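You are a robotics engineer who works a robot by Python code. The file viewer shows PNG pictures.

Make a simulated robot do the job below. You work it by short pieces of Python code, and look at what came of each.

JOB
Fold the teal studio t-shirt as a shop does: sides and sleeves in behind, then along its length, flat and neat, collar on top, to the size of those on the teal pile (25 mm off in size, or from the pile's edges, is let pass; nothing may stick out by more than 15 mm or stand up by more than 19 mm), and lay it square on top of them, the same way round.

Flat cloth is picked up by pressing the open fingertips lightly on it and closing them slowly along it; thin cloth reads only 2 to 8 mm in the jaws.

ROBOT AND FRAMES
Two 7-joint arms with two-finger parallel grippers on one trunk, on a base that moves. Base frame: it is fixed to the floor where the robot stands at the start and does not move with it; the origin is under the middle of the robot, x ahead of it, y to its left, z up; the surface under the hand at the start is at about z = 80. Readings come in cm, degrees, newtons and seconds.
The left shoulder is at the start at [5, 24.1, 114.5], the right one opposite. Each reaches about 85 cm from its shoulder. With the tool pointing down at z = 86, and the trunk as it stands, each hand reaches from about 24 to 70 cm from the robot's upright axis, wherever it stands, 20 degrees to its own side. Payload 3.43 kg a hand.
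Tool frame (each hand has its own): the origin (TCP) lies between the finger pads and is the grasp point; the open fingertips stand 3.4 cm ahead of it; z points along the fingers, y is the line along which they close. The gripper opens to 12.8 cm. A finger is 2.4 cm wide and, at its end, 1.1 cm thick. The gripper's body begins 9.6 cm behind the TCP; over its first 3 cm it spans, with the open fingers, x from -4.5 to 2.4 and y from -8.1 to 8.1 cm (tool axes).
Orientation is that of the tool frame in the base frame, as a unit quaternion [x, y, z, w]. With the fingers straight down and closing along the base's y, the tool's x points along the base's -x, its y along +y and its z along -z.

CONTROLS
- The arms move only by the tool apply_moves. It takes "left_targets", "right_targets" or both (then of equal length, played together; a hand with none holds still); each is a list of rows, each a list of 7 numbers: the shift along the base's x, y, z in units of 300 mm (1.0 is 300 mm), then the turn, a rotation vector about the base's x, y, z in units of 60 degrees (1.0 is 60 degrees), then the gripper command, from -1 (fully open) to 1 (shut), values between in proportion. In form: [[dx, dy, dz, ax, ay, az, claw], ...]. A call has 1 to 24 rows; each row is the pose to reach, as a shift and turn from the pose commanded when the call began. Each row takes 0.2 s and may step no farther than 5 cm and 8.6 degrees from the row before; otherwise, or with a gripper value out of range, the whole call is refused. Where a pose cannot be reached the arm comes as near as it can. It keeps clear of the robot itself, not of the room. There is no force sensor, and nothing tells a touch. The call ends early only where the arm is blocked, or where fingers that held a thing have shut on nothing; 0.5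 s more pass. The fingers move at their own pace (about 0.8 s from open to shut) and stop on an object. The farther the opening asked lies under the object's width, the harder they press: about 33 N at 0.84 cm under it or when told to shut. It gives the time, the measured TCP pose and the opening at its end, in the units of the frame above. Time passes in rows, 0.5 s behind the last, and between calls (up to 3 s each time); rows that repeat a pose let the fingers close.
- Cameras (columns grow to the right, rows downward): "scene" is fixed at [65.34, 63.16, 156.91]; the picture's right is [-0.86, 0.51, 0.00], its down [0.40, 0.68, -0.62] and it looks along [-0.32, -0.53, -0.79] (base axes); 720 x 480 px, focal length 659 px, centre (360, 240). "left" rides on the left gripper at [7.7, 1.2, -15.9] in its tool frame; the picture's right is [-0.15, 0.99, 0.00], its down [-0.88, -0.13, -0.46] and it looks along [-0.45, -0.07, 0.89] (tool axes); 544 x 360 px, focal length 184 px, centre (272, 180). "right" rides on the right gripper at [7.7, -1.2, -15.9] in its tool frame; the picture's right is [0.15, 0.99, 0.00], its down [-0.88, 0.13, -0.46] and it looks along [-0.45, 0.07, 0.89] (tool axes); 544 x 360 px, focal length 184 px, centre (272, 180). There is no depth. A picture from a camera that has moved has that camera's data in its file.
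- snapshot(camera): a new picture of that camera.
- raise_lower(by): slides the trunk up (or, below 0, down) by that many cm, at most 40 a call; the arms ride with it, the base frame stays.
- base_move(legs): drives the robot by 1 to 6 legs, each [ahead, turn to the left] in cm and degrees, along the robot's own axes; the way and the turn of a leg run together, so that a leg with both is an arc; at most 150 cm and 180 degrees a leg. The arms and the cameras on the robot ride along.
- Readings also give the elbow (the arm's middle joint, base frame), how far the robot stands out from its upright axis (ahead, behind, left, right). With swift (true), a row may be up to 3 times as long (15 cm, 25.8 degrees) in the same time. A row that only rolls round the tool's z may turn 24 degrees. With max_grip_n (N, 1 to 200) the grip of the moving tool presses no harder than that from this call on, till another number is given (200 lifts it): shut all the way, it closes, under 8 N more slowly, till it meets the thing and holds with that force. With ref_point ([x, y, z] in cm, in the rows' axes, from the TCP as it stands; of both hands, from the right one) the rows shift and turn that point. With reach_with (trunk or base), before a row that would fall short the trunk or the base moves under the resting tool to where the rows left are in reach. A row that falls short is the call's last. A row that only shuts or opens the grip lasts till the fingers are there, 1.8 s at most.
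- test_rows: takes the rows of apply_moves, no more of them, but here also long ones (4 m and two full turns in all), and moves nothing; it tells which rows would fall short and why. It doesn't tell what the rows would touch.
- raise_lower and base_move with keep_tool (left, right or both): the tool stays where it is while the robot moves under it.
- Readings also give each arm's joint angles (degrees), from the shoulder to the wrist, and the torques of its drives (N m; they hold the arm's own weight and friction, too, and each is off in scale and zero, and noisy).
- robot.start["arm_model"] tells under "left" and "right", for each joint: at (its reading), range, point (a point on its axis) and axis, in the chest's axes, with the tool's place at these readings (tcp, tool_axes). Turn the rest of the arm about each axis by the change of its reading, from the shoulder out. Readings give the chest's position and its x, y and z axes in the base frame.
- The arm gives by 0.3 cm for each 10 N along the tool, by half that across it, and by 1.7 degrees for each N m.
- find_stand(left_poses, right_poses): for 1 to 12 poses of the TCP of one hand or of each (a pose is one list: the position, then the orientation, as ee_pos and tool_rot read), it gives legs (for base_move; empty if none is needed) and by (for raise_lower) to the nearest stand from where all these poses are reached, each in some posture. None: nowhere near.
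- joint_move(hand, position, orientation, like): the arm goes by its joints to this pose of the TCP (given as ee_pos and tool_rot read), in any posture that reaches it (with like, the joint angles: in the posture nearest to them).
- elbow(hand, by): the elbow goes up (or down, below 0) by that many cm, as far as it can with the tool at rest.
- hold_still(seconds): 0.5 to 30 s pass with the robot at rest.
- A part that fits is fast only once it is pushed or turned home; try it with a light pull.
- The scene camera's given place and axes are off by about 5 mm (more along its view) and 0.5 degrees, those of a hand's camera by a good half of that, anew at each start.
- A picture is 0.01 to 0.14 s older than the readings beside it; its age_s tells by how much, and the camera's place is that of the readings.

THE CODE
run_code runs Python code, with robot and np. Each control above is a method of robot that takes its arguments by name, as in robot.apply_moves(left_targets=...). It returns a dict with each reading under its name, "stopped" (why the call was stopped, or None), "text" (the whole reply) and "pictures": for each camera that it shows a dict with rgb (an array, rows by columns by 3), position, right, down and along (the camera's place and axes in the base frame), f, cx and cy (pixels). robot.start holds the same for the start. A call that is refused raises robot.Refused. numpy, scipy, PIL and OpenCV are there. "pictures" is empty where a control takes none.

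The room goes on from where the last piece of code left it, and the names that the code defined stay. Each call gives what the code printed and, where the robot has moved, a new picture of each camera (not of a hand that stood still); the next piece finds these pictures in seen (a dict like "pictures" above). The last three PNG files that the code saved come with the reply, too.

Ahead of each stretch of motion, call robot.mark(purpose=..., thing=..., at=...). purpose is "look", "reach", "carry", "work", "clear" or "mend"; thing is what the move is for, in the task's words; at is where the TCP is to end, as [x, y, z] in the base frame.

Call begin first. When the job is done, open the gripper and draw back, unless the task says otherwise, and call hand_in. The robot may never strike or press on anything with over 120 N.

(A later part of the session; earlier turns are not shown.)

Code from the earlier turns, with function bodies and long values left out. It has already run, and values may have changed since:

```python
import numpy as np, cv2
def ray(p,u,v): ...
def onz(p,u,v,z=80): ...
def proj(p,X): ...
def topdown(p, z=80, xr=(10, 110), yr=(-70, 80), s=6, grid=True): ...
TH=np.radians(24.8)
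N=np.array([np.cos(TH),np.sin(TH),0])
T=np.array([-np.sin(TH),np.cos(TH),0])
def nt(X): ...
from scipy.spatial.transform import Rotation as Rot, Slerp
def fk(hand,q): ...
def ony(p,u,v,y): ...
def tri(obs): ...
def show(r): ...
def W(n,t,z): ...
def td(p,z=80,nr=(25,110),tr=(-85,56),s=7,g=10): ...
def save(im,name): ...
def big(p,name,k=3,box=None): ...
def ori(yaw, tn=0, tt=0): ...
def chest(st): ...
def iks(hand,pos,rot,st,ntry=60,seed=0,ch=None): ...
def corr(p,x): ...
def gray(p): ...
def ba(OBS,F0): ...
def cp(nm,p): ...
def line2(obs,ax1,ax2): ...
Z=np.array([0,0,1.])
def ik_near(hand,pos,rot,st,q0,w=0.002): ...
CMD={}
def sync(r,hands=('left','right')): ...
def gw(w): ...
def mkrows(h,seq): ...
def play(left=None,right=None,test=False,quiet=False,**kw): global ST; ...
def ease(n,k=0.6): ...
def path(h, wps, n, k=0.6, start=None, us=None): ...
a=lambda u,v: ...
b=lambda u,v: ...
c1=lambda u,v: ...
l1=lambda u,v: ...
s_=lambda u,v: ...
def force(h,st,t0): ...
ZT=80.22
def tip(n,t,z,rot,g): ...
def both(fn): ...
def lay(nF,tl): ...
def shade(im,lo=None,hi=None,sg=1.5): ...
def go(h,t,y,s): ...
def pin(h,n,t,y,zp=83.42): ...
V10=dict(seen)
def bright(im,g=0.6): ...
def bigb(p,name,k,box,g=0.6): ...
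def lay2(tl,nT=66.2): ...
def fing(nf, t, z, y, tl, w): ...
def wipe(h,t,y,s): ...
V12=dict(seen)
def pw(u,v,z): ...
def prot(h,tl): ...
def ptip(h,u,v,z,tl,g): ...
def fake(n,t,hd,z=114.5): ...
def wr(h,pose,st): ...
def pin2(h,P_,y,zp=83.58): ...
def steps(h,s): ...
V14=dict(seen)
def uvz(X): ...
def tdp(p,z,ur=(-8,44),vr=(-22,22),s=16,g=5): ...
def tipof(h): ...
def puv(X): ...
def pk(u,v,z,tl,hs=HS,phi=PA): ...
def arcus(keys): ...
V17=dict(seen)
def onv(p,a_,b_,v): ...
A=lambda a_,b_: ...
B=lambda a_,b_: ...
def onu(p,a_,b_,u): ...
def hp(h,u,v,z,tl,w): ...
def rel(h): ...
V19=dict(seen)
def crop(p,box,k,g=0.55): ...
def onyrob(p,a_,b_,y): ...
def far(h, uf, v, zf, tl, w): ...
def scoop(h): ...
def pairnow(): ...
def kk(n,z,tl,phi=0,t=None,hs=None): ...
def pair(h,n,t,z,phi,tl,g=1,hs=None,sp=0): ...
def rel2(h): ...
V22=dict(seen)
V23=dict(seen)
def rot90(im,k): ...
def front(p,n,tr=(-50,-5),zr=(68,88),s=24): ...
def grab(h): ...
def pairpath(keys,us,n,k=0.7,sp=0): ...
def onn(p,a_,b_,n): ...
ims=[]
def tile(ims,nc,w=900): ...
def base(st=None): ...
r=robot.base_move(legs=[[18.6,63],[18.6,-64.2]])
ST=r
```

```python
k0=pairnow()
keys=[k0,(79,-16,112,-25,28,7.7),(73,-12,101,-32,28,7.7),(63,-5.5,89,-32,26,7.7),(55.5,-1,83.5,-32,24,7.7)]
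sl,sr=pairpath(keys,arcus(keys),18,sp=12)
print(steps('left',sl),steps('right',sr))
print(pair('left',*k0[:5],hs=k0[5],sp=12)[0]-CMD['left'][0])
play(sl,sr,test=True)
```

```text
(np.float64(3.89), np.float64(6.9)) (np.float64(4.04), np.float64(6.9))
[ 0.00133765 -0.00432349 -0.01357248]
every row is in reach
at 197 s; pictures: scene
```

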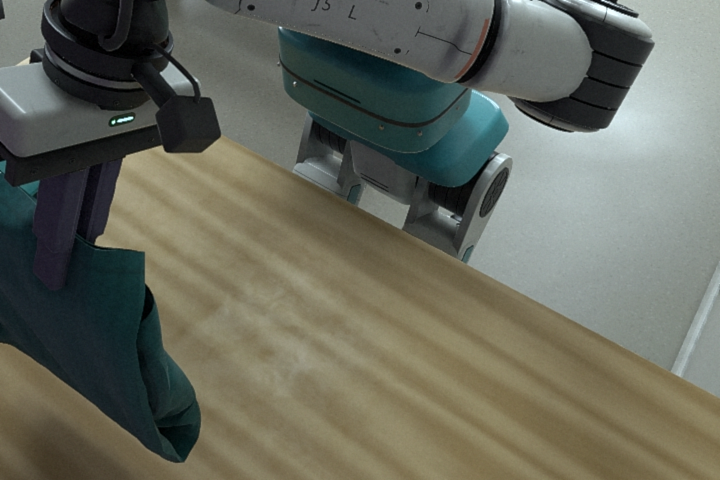

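```python
robot.mark(purpose='mend',thing='teal studio t-shirt',at=sl[-1][0].tolist())
r=play(sl,sr)
```

```text
left err 0.06 0.3
right err 0.06 0.3
stopped None
t 201.3
robot x, y, heading [17.58, -6.53, 22.9]
stands out [49.0, 28.0, 58.0, 29.0]
chest position [17.58, -6.49, 114.48]
left nt [58.7  6.9 86.5] w 0.82 elbow [ 33.5  38.1 112.5] q [82.5, 67.3, -94.6, 116.6, 86.5, -54.5, -74.7]
right nt [49.9 -7.4 86.6] w 0.5 elbow [ 48.3 -34.9 111.3] q [84.7, -2.9, -99.1, 109.4, 58.1, -95.5, 51.4]
at 201 s; pictures: scene, right, left
```

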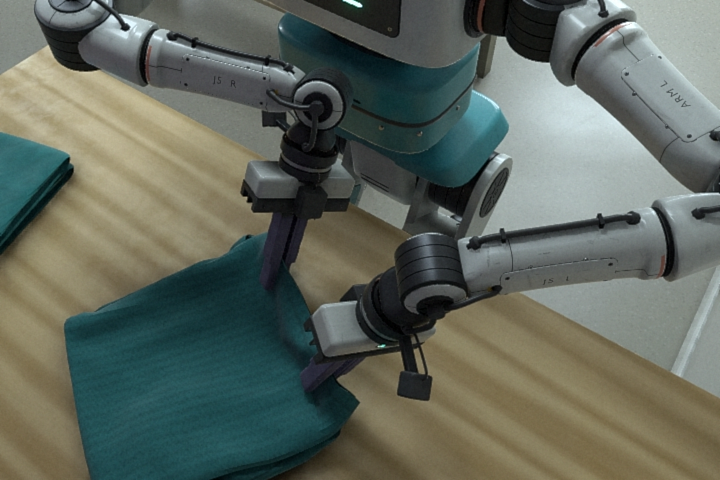

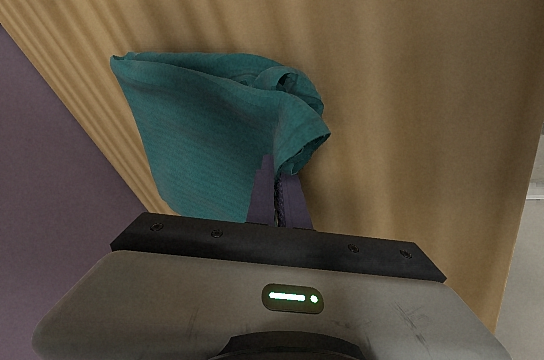

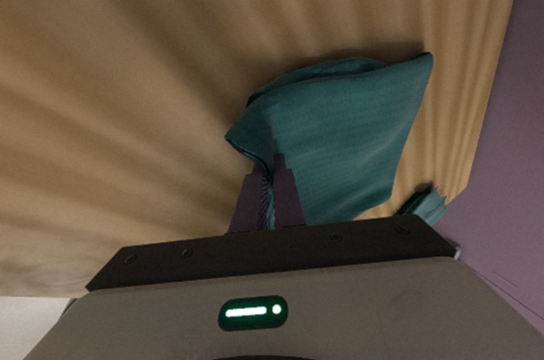

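```python
pL,rL=CMD['left']; zL=rL.as_matrix()[:,2]
op=[(pL,rL,gw(2.5)),(pL,rL,gw(5)),(pL-1.5*zL,rL,gw(6))]
sl=op+path('left',[(pL-8*zL,rL,gw(6)),(W(50,9,101),ori(-75,5,-8),gw(6))],17,start=op[-1])
pR,rR=CMD['right']
sr=[(pR,rR,1)]*5+path('right',[tip(53,-14,95,ori(50,12,0),1),tip(60,-31,107,ori(30,10,5),1)],15)
print(steps('left',sl),steps('right',sr))
t=play(sl,sr,test=True)
if 'every row' in t:
    robot.mark(purpose='mend',thing='hem of the teal studio t-shirt',at=sr[-1][0].tolist())
    r=play(sl,sr)
```

```text
(np.float64(1.72), np.float64(5.1)) (np.float64(3.11), np.float64(4.0))
every row is in reach
left err 0.05 0.2
right err 0.04 0.3
stopped None
t 213.8
robot x, y, heading [17.58, -6.53, 22.9]
stands out [50.0, 28.0, 58.0, 49.0]
chest position [17.57, -6.48, 114.55]
left nt [ 50.   9. 101.] w 6.02 elbow [ 33.6  37.9 117.9] q [102.8, 66.5, -83.4, 127.5, 104.4, -92.0, -10.8]
right nt [ 59.4 -31.3 110.4] w 0.48 elbow [ 41.1 -56.7 121. ] q [103.5, 39.8, -72.4, 99.3, 99.0, -104.7, 29.9]
at 214 s; pictures: scene, right, left
```

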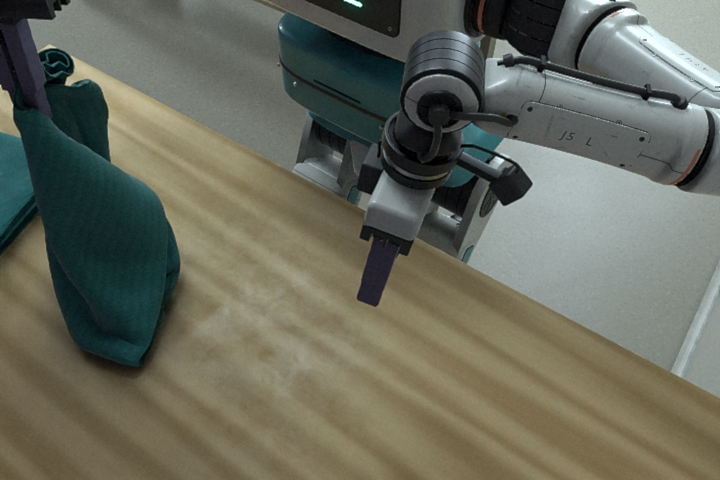

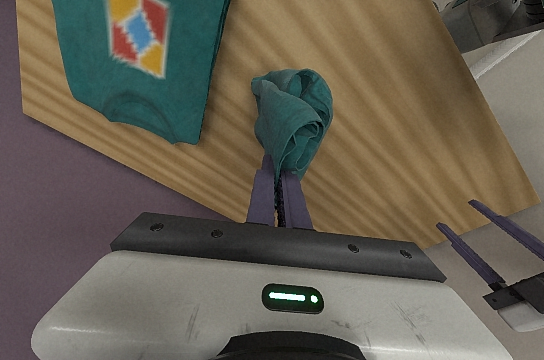

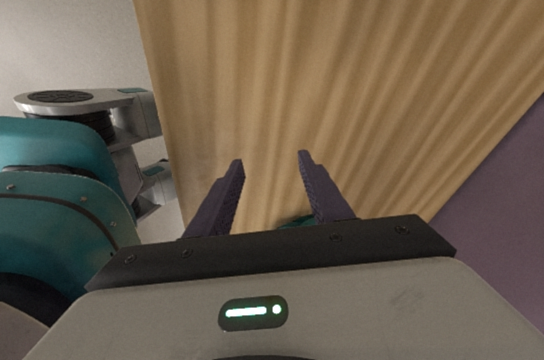

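```python
V27=dict(seen)
save(crop(seen['scene'],(0,0,240,400),4,0.5),'a.png')
save(crop(seen['right'],(220,50,360,240),6,0.55),'b.png')
```

```text
at 214 s; pictures: a.png, b.png
```

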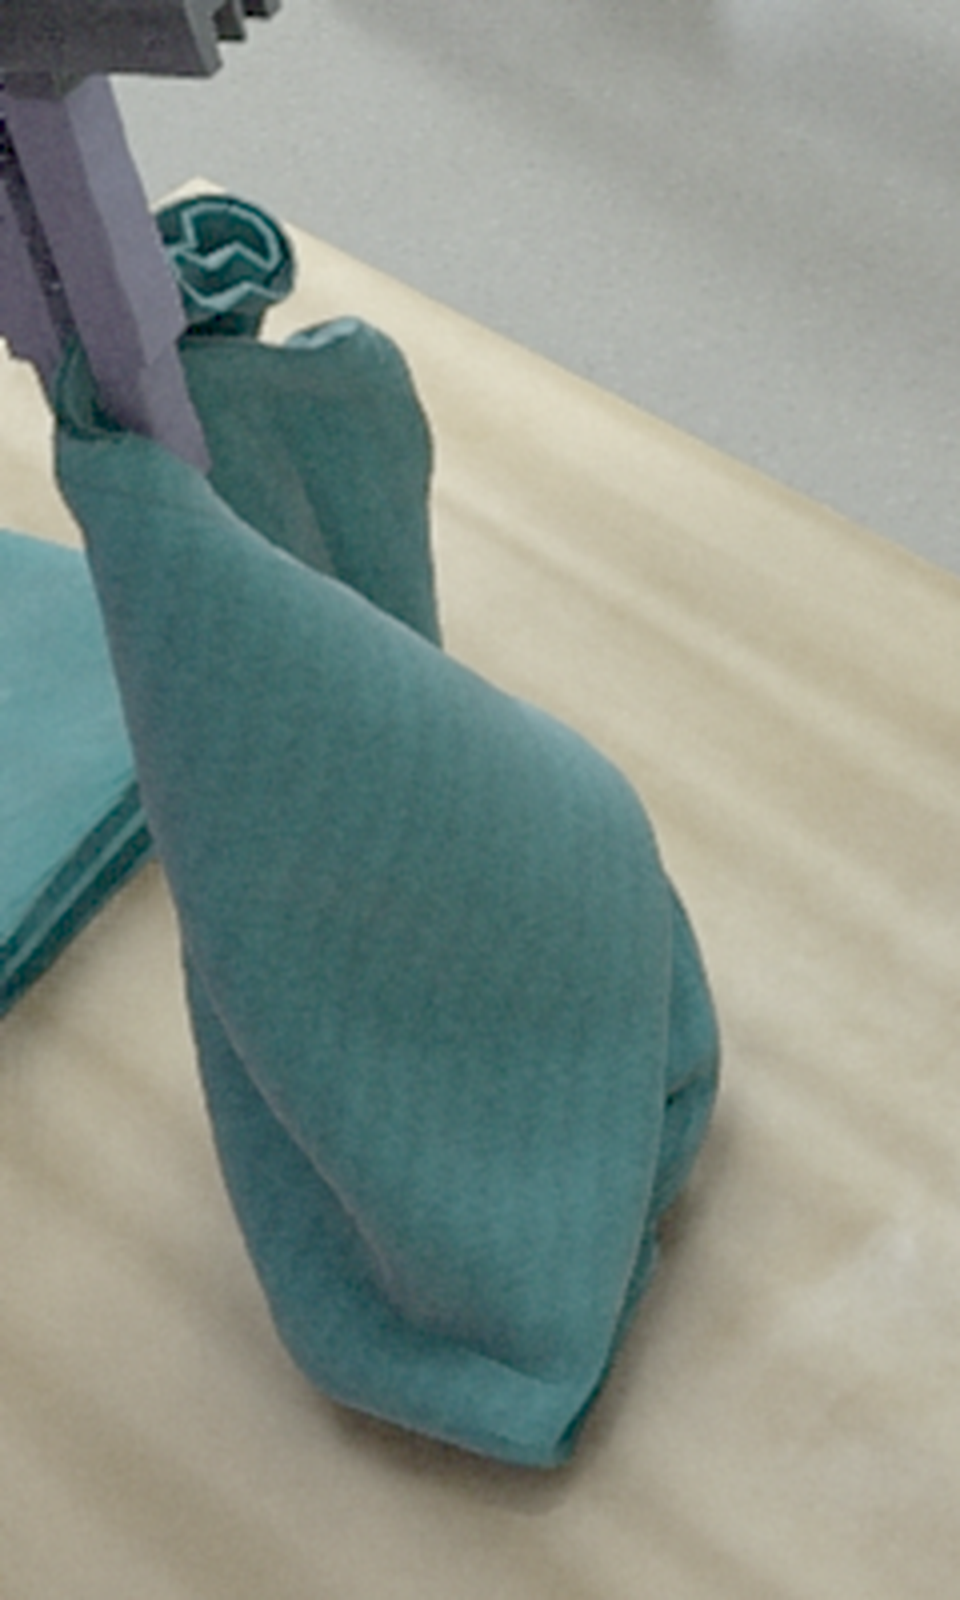

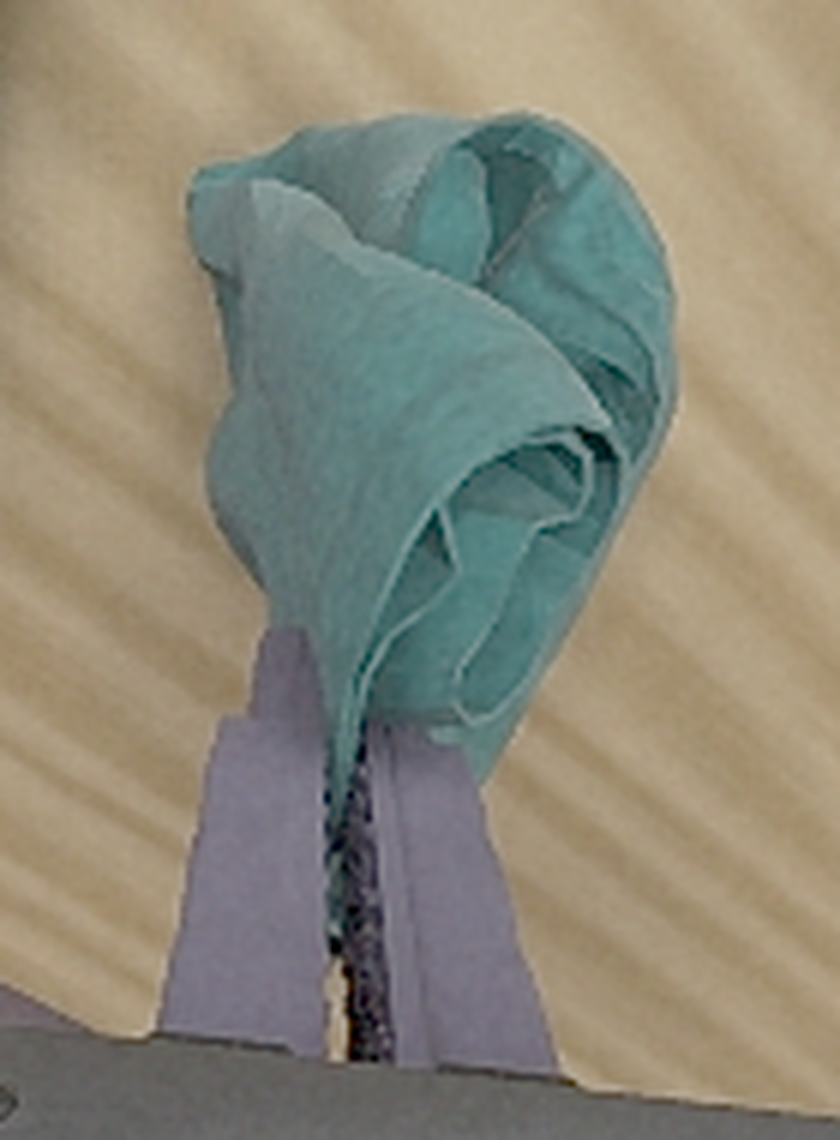

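```python
sl=path('left',[tip(52,-9,99,ori(-100,0,-62),gw(6))],12)
print(steps('left',sl))
t=play(sl,test=True)
if 'every row' in t:
    robot.mark(purpose='reach',thing='hem of the teal studio t-shirt',at=sl[-1][0].tolist())
    r=play(sl)
    p=r['pictures']
    save(crop(p['left'],(150,0,400,220),5,0.55),'a.png')
```

```text
(np.float64(1.68), np.float64(6.4))
every row is in reach
left err 0.05 0.2
stopped None
t 217.9
robot x, y, heading [17.58, -6.53, 22.9]
stands out [51.0, 28.0, 58.0, 49.0]
chest position [17.59, -6.49, 114.54]
left nt [ 52.   -6.  100.6] w 6.02 elbow [ 33.1  38.2 111.8] q [76.9, 67.7, -80.7, 121.3, 131.4, -43.8, -66.0]
right nt [ 59.4 -31.3 110.4] w 0.48 elbow [ 41.2 -56.6 121. ] q [103.5, 39.8, -72.4, 99.2, 98.9, -104.8, 29.9]
Traceback (most recent call last):
  File "code92", line 8, in <module>
    save(crop(p['left'],(150,0,400,220),5,0.55),'a.png')
              ~^^^^^^^^
KeyError: 'left'
at 218 s; pictures: scene, left
```

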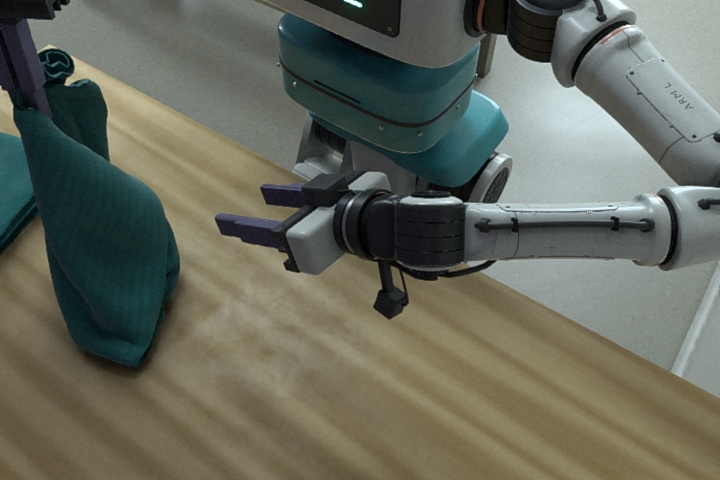

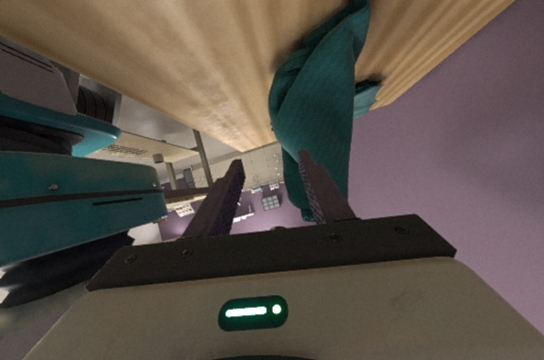

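```python
V28=dict(seen)
save(np.rot90(crop(seen['left'],(220,0,420,240),5,0.5),2).copy(),'a.png')
```

```text
at 218 s; pictures: a.png
```

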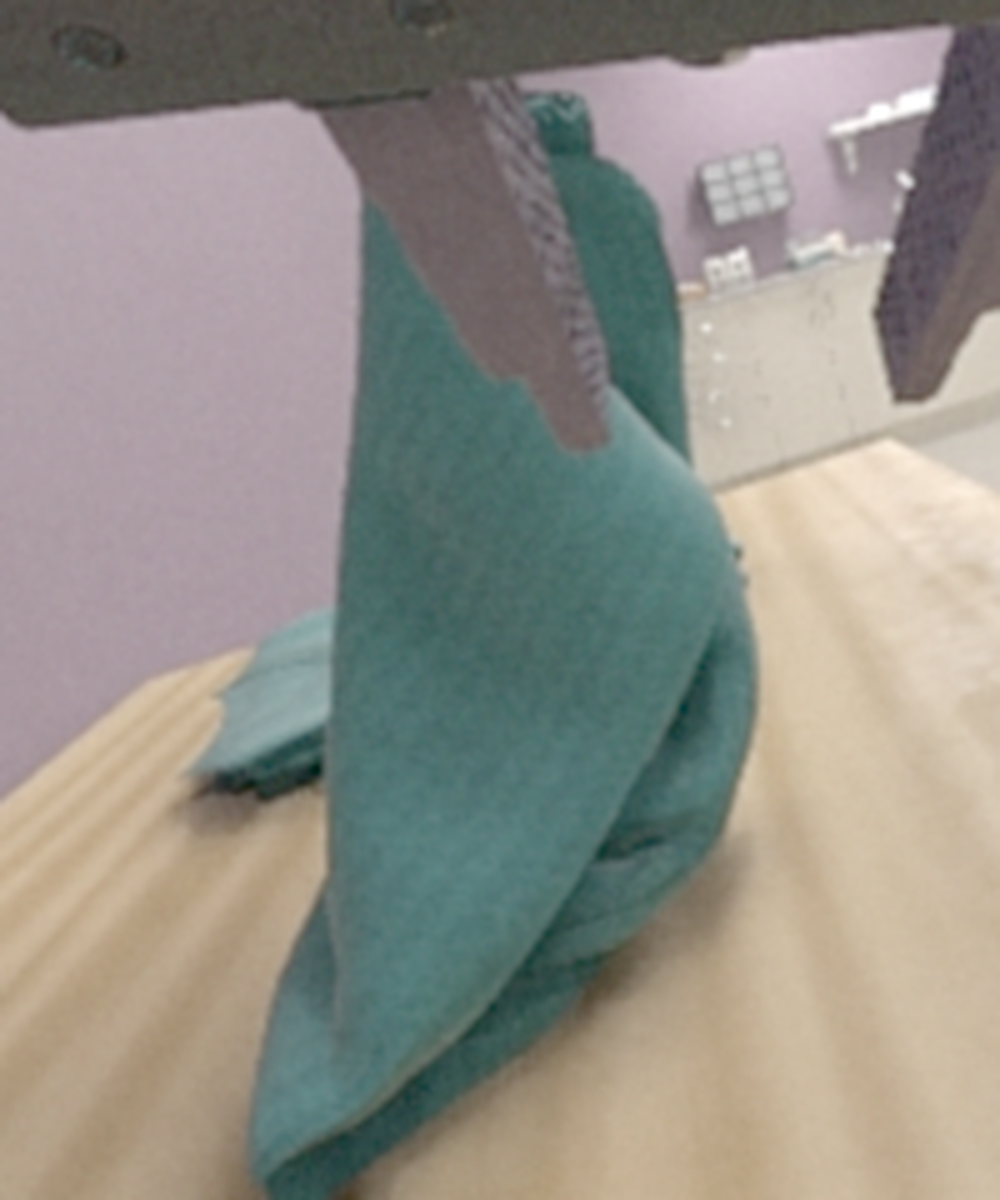

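```python
ps=cp('scene',V28['scene']); pl=cp('left',V28['left']); pr=cp('right',V27['right'])
def lc(x,y): return (420-x/5,240-y/5)
def rc(x,y): return (220+x/6,50+y/6)
for nm,obs in {'rose':[(ps,56,63),(pl,*lc(555,110)),(pr,*rc(510,570))],
               'rose2':[(ps,56,63),(pl,*lc(555,110))],
               'column top':[(ps,86,83),(pl,*lc(620,170))],
               'hem corner':[(ps,157,196),(pl,*lc(710,500))],
               'bottom':[(ps,140,366),(pl,*lc(270,1190))]}.items():
    X,e=tri(obs); print(nm,nt(X),e, np.round(proj(pr,X)[0]))
print(nt(tipof('right')),nt(tipof('left')))
save(crop(V27['scene'],(0,20,160,200),8,0.45),'a.png')
```

```text
rose [ 54.6 -31.7 110.9] [array([ 0.9, -0.1]), array([1.9, 0.2]), array([ 1.9, -4. ])] [307. 141.]
rose2 [ 54.4 -32.1 110.7] [array([ 0.9, -1.2]), array([ 0.5, -0.5])] [306. 135.]
column top [ 52.4 -31.1 107.1] [array([ 1.2, -1.5]), array([ 0.7, -0.7])] [325. 110.]
hem corner [ 53.2 -23.3  93.2] [array([ 1.3, -2.6]), array([ 1.4, -1.5])] [337. 118.]
bottom [ 69.4 -14.2  81.8] [array([-0.5, -2.1]), array([ 1.3, -2.8])] [302. 169.]
[ 60. -31. 107.] [52. -9. 99.]
at 218 s; pictures: a.png
```

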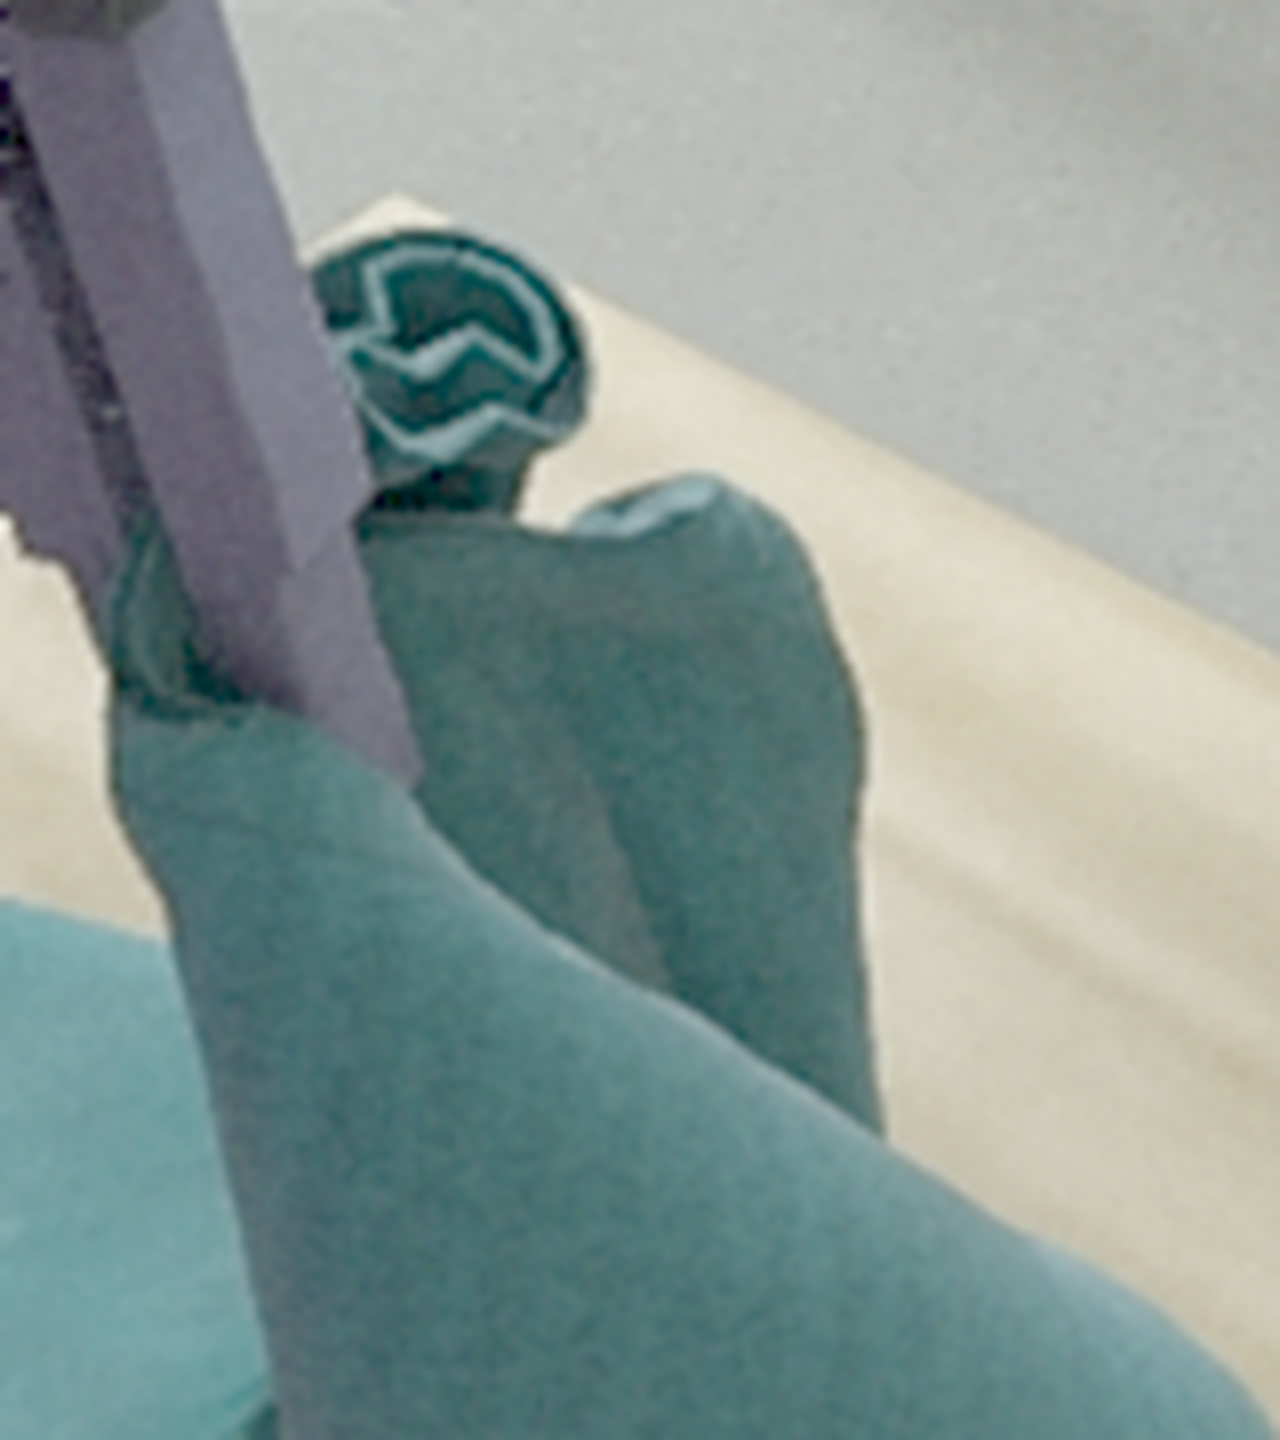

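```python
def aim(n,t,z,hd,dn,g,roll=0):
    # fingers point along heading hd (from N), dn degrees below level; camera underneath for roll 0
    u=np.cos(np.radians(hd))*N+np.sin(np.radians(hd))*T; v=np.cross(Z,u)
    rot=Rot.from_rotvec(-v*np.radians(90-dn))*ori(hd+roll)
    return tip(n,t,z,rot,g)
sr=path('right',[tip(62,-21,113,ori(-50,5,8),1)],14)
sl=path('left',[aim(58,1,109,-80,15,gw(5))],14)
print(steps('left',sl),steps('right',sr))
t=play(sl,sr,test=True)
if 'every row' in t:
    robot.mark(purpose='mend',thing='shoulder of the teal studio t-shirt',at=sl[-1][0].tolist())
    r=play(sl,sr)
```

```text
(np.float64(1.42), np.float64(2.0)) (np.float64(1.12), np.float64(7.7))
every row is in reach
left err 0.08 0.2
right err 0.1 0.1
stopped None
t 221.1
robot x, y, heading [17.58, -6.53, 22.9]
stands out [54.0, 28.0, 61.0, 40.0]
chest position [17.59, -6.48, 114.62]
left nt [ 57.5   4.3 109.9] w 5.12 elbow [ 26.9  40.7 113.3] q [74.1, 80.1, -69.8, 110.5, 155.6, -51.8, -71.1]
right nt [ 61.7 -21.4 116.4] w 0.48 elbow [ 43.9 -47.4 127.8] q [115.6, 20.5, -81.4, 75.5, 110.1, -102.7, 108.8]
at 221 s; pictures: scene, right, left
```

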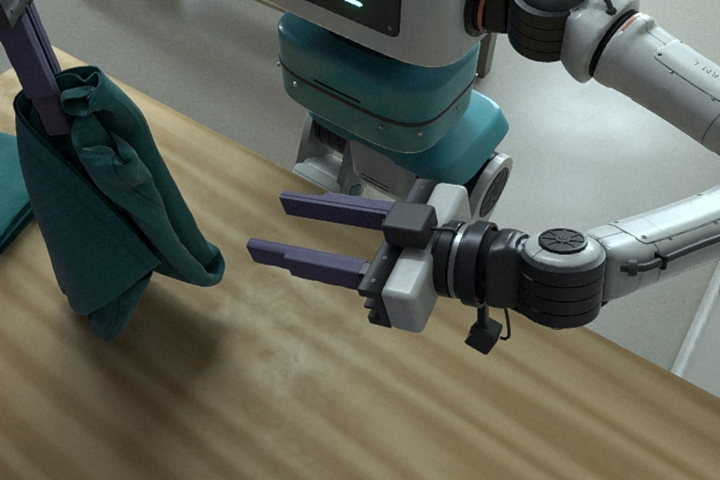

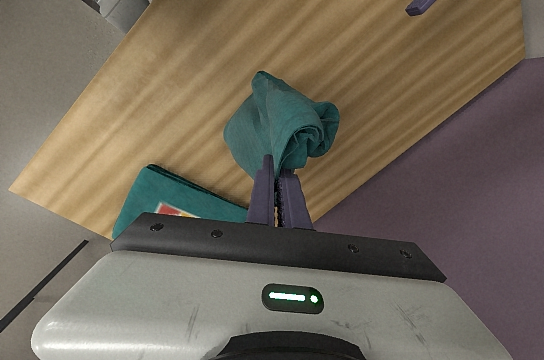

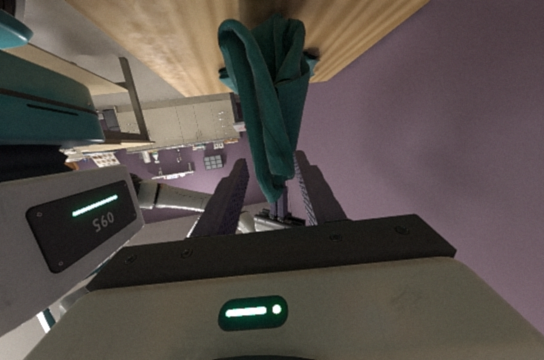

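```python
V29=dict(seen)
save(crop(seen['scene'],(0,40,240,350),5,0.45),'a.png')
save(np.rot90(crop(seen['left'],(200,0,340,240),6,0.45),2).copy(),'b.png')
save(crop(seen['right'],(210,55,360,215),6,0.55),'c.png')
```

```text
at 221 s; pictures: a.png, b.png, c.png
```

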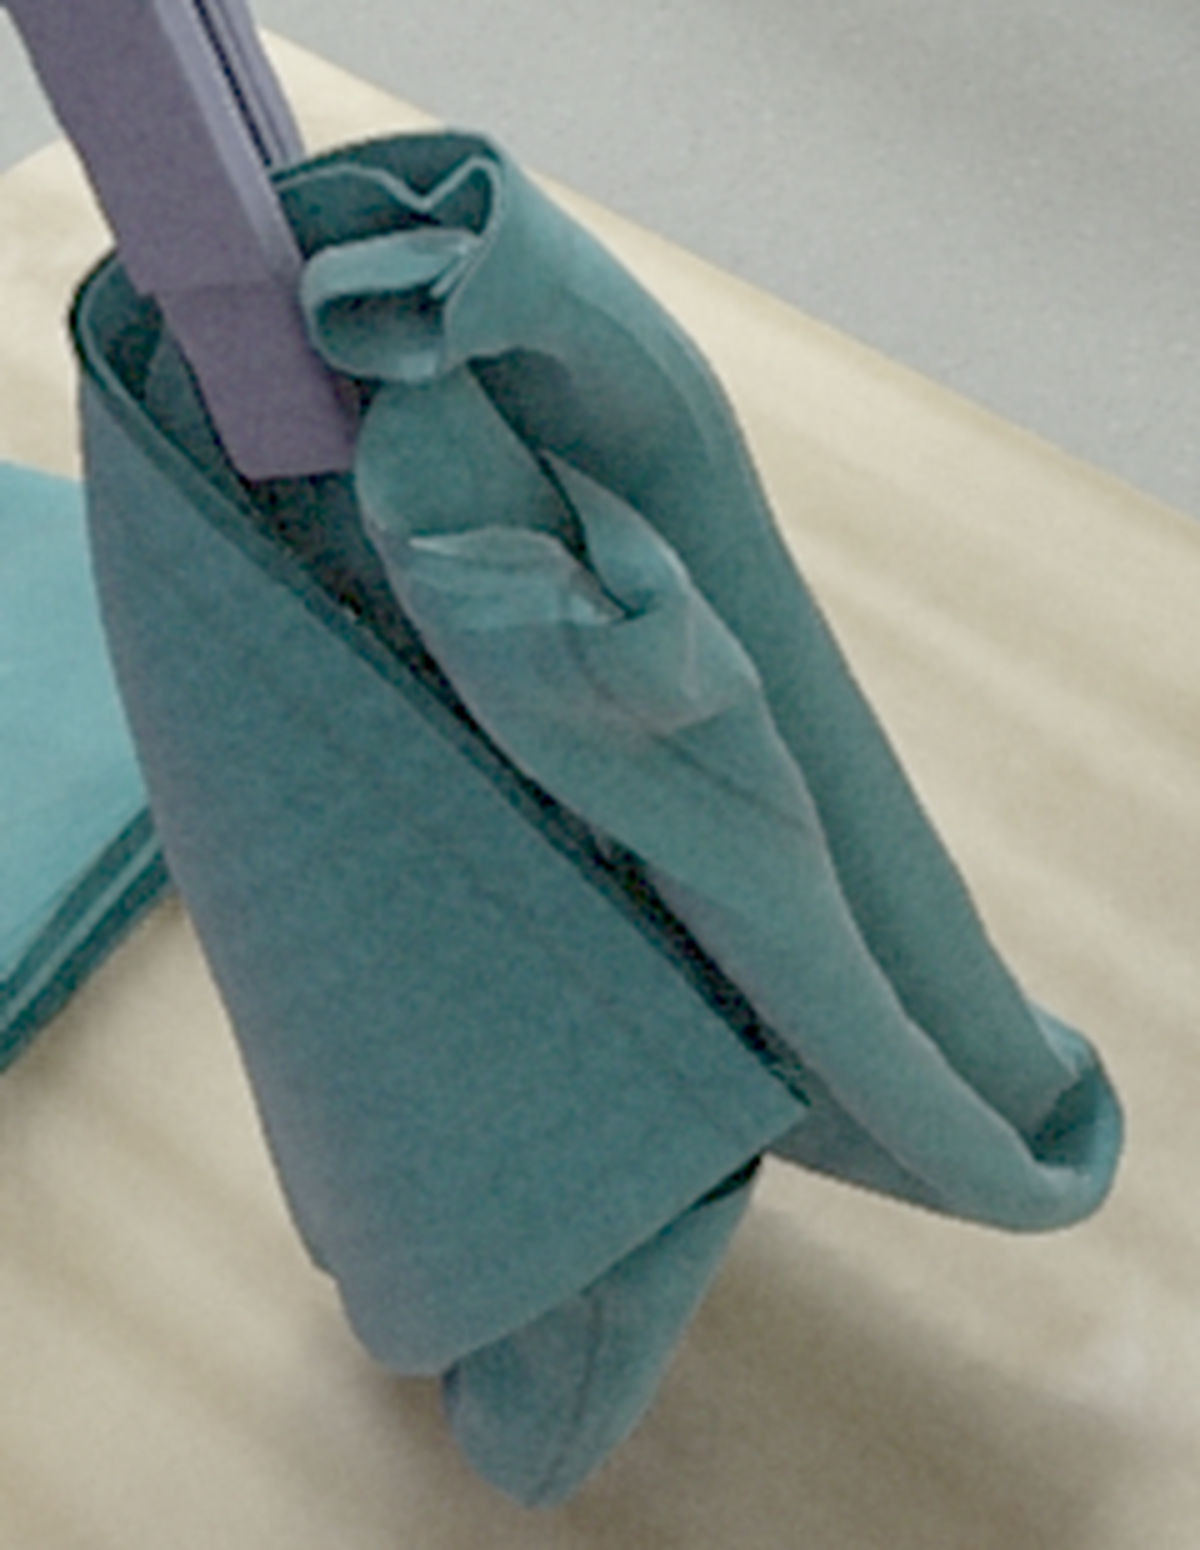

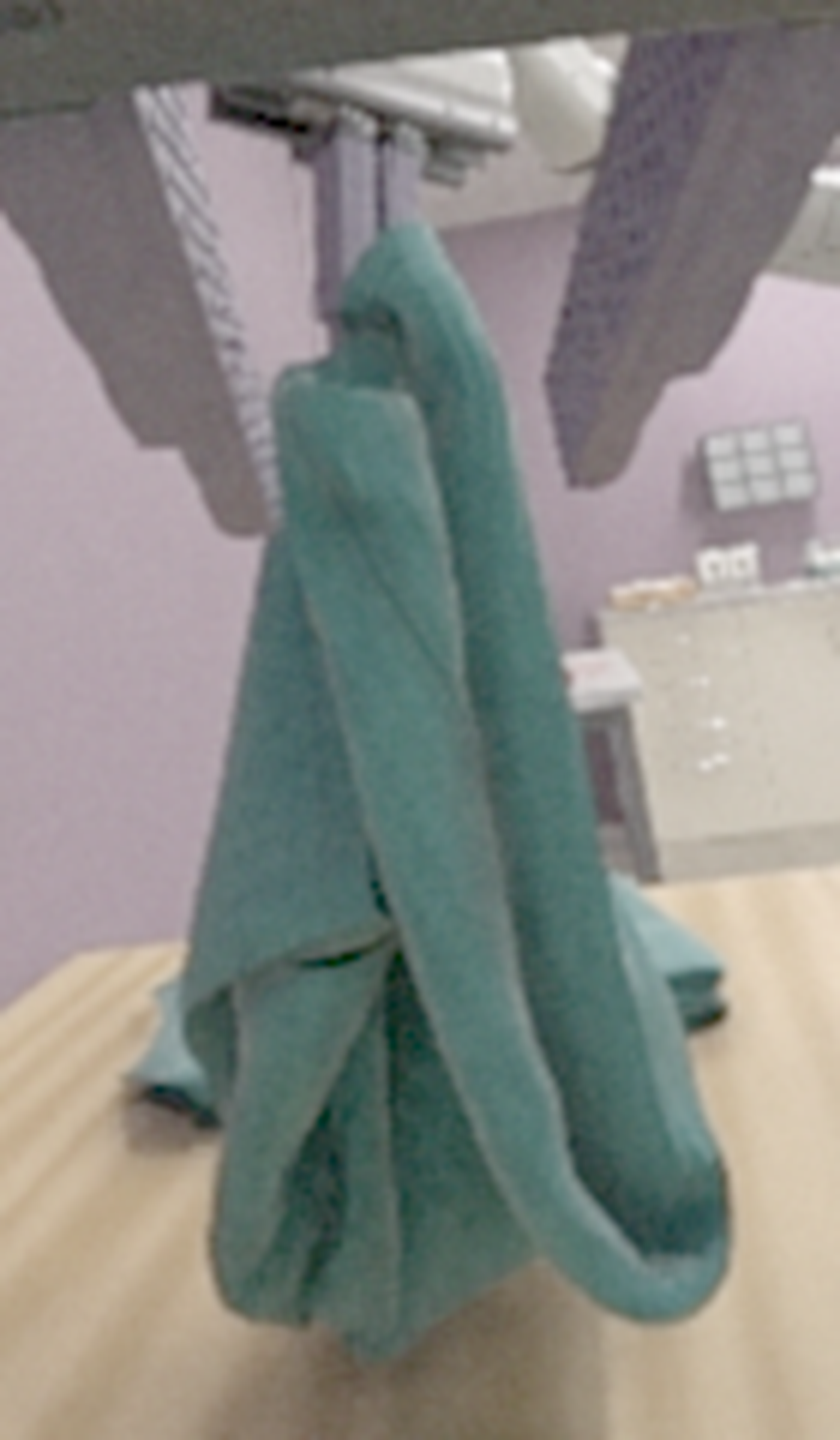

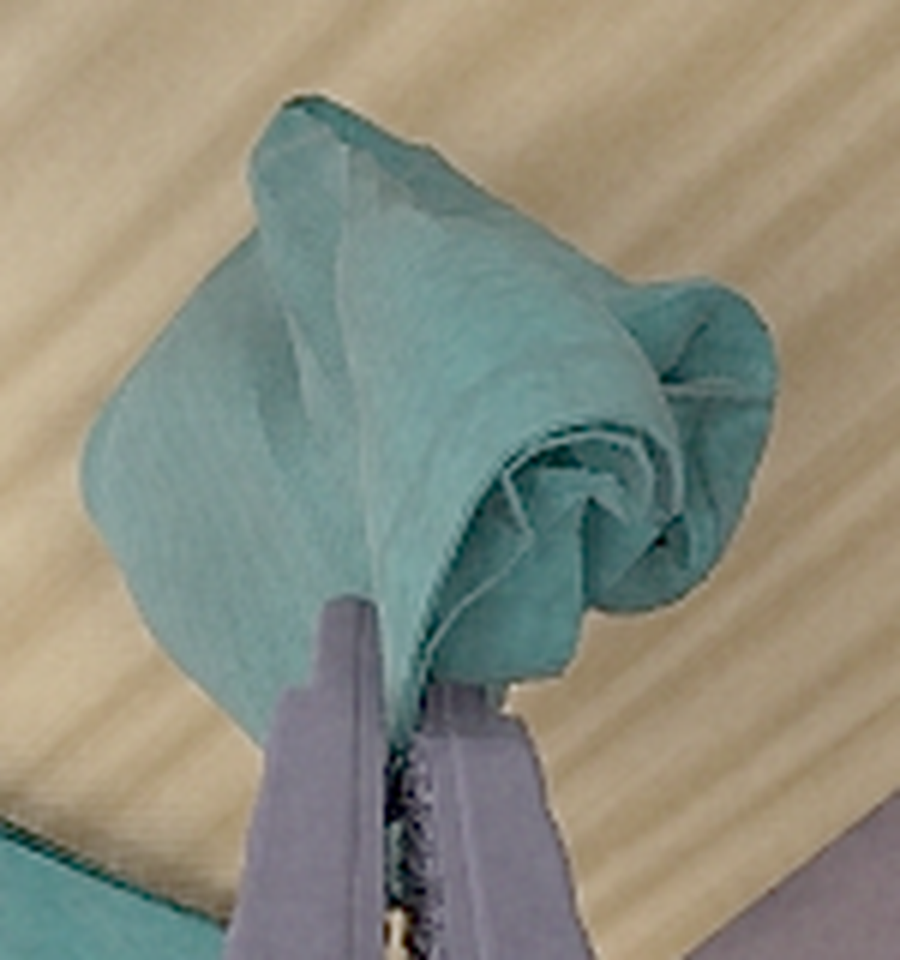

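```python
ps=cp('scene',V29['scene']); pl=cp('left',V29['left']); pr=cp('right',V29['right'])
def sc_(x,y): return (x/5,40+y/5)
def lc(x,y): return (340-x/6,240-y/6)
def rc(x,y): return (210+x/6,55+y/6)
for nm,a,b in [('A',(415,540),(295,370)),('A2',(570,545),(330,390)),('A3',(680,560),(405,400)),('B',(690,725),(355,480)),('C',(805,835),(460,690)),('D',(808,1108),(385,915)),('E',(480,140),(410,225)),('F',(710,370),(495,380)),('G',(1110,1150),(700,1280))]:
    X,e=tri([(ps,*sc_(*a)),(pl,*lc(*b))]); q=proj(pr,X)[0]; print(nm,nt(X),e, np.round((q-[210,55])*6))
```

```text
A [ 63.8 -15.1 114.6] [array([ 1. , -1.9]), array([ 0.7, -0.6])] [710. 526.]
A2 [ 62.1 -13.5 113.6] [array([-0.7,  1.4]), array([-0.6,  0.5])] [705. 380.]
A3 [ 60.1 -12.8 112.5] [array([ 1.7, -3.1]), array([ 1.4, -1.1])] [647. 254.]
B [ 61.8 -11.7 110.1] [array([ 1.5, -3.2]), array([ 1.4, -1.2])] [694. 280.]
C [ 59.6 -13.  103.6] [array([ 0.6, -1.5]), array([ 0.7, -0.6])] [490. 235.]
D [ 62.5 -11.9  97.9] [array([ 0.4, -1.6]), array([ 0.8, -0.8])] [529. 286.]
E [ 59.1 -16.5 119.6] [array([-0.3,  0.5]), array([-0.2,  0.2])] [586. 427.]
F [ 56.9 -15.3 113.3] [array([-0.3,  0.5]), array([-0.2,  0.2])] [438. 204.]
G [ 55.6 -11.1  88.9] [array([ 0.4, -1.4]), array([ 0.8, -1. ])] [351.  95.]
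at 221 s; pictures: none, as the robot has not moved
```

```python
sl=path('left',[aim(61.8,-7,111.8,-92,15,gw(5.2)),aim(61.6,-15.2,110.8,-94,15,gw(5.2))],11)
print(steps('left',sl))
t=play(sl,test=True)
if 'every row' in t:
    robot.mark(purpose='reach',thing='shoulder of the teal studio t-shirt',at=sl[-1][0].tolist())
    r=play(sl)
    S={c:robot.snapshot(camera=c)['pictures'][c] for c in ('scene','left','right')}
    save(crop(S['scene'],(0,40,240,280),5,0.45),'a.png')
    save(crop(S['right'],(210,20,400,215),5,0.55),'c.png')
```

```text
(np.float64(2.01), np.float64(2.6))
every row is in reach
left err 0.06 0.3
stopped None
t 224.4
robot x, y, heading [17.58, -6.53, 22.9]
stands out [56.0, 28.0, 52.0, 40.0]
chest position [17.6, -6.49, 114.56]
left nt [ 61.9 -11.9 111.7] w 5.12 elbow [ 42.3  30.8 110.4] q [77.7, 45.4, -66.7, 93.6, 141.4, -55.2, -59.1]
right nt [ 61.7 -21.4 116.4] w 0.48 elbow [ 43.9 -47.4 127.7] q [115.6, 20.6, -81.4, 75.5, 110.1, -102.6, 108.7]
at 224 s; pictures: scene, left, a.png, c.png
```

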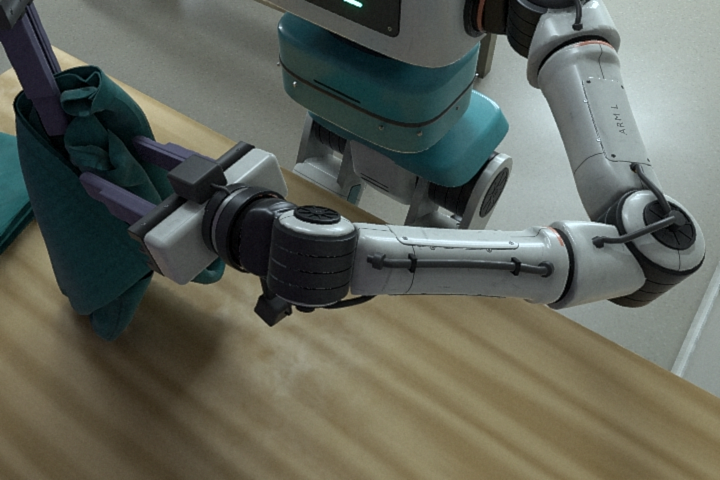

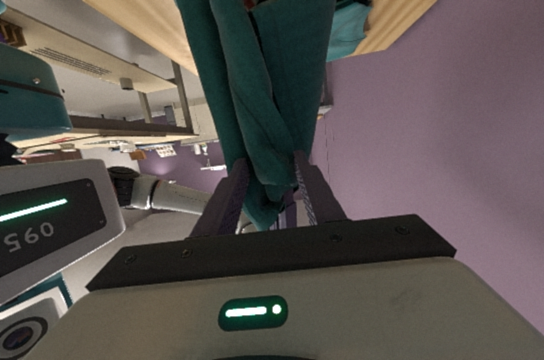

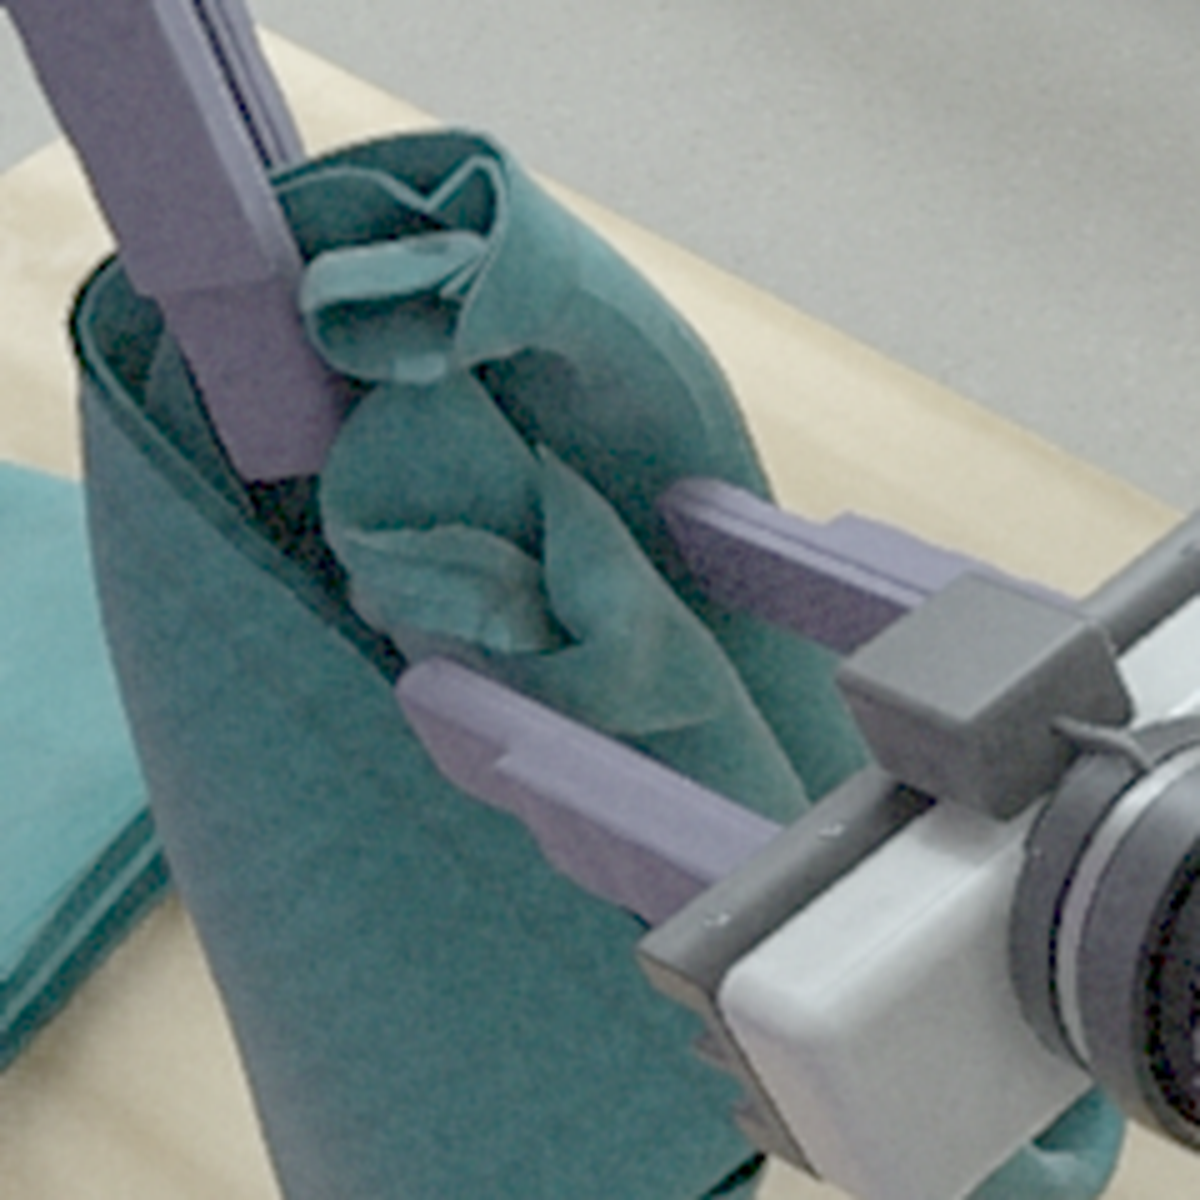

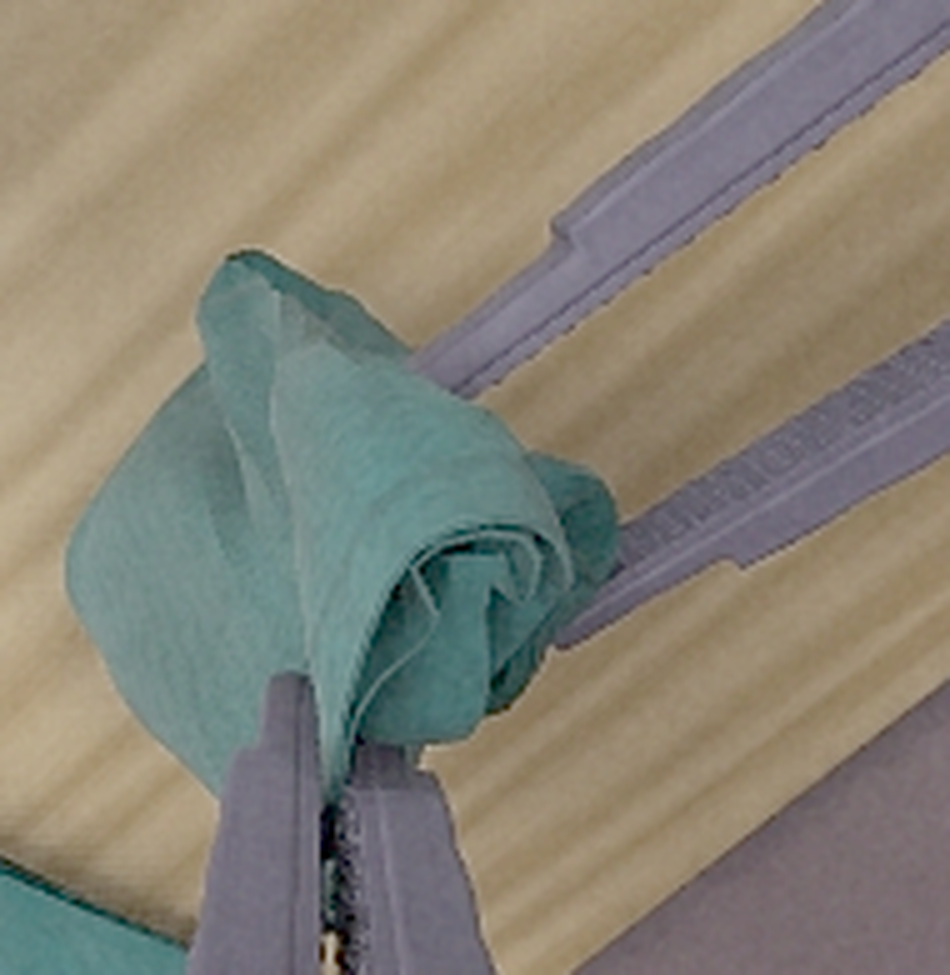

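```python
sl=[aim(61.7,-15.6,110.8,-94,15,gw(4.6)),aim(61.8,-16.0,110.8,-94,15,gw(3.6))]+[aim(61.8,-16.1,110.8,-94,15,gw(w)) for w in (2.6,1.6,0,0)]
robot.mark(purpose='reach',thing='shoulder of the teal studio t-shirt',at=sl[-1][0].tolist())
r=play(sl,max_grip_n=20)
S={c:robot.snapshot(camera=c)['pictures'][c] for c in ('scene','left','right')}
save(crop(S['scene'],(0,40,240,280),5,0.45),'a.png')
```

```text
left err 0.07 0.2
stopped None
t 227.3
robot x, y, heading [17.58, -6.53, 22.9]
stands out [56.0, 28.0, 52.0, 40.0]
chest position [17.59, -6.49, 114.7]
left nt [ 62.1 -12.8 111.7] w 0.62 elbow [ 42.6  30.3 110.7] q [78.3, 44.4, -67.9, 93.4, 141.2, -53.7, -59.4]
right nt [ 61.7 -21.4 116.4] w 0.48 elbow [ 43.9 -47.4 127.8] q [115.5, 20.7, -81.5, 75.7, 110.1, -102.5, 108.7]
at 227 s; pictures: scene, left, a.png
```

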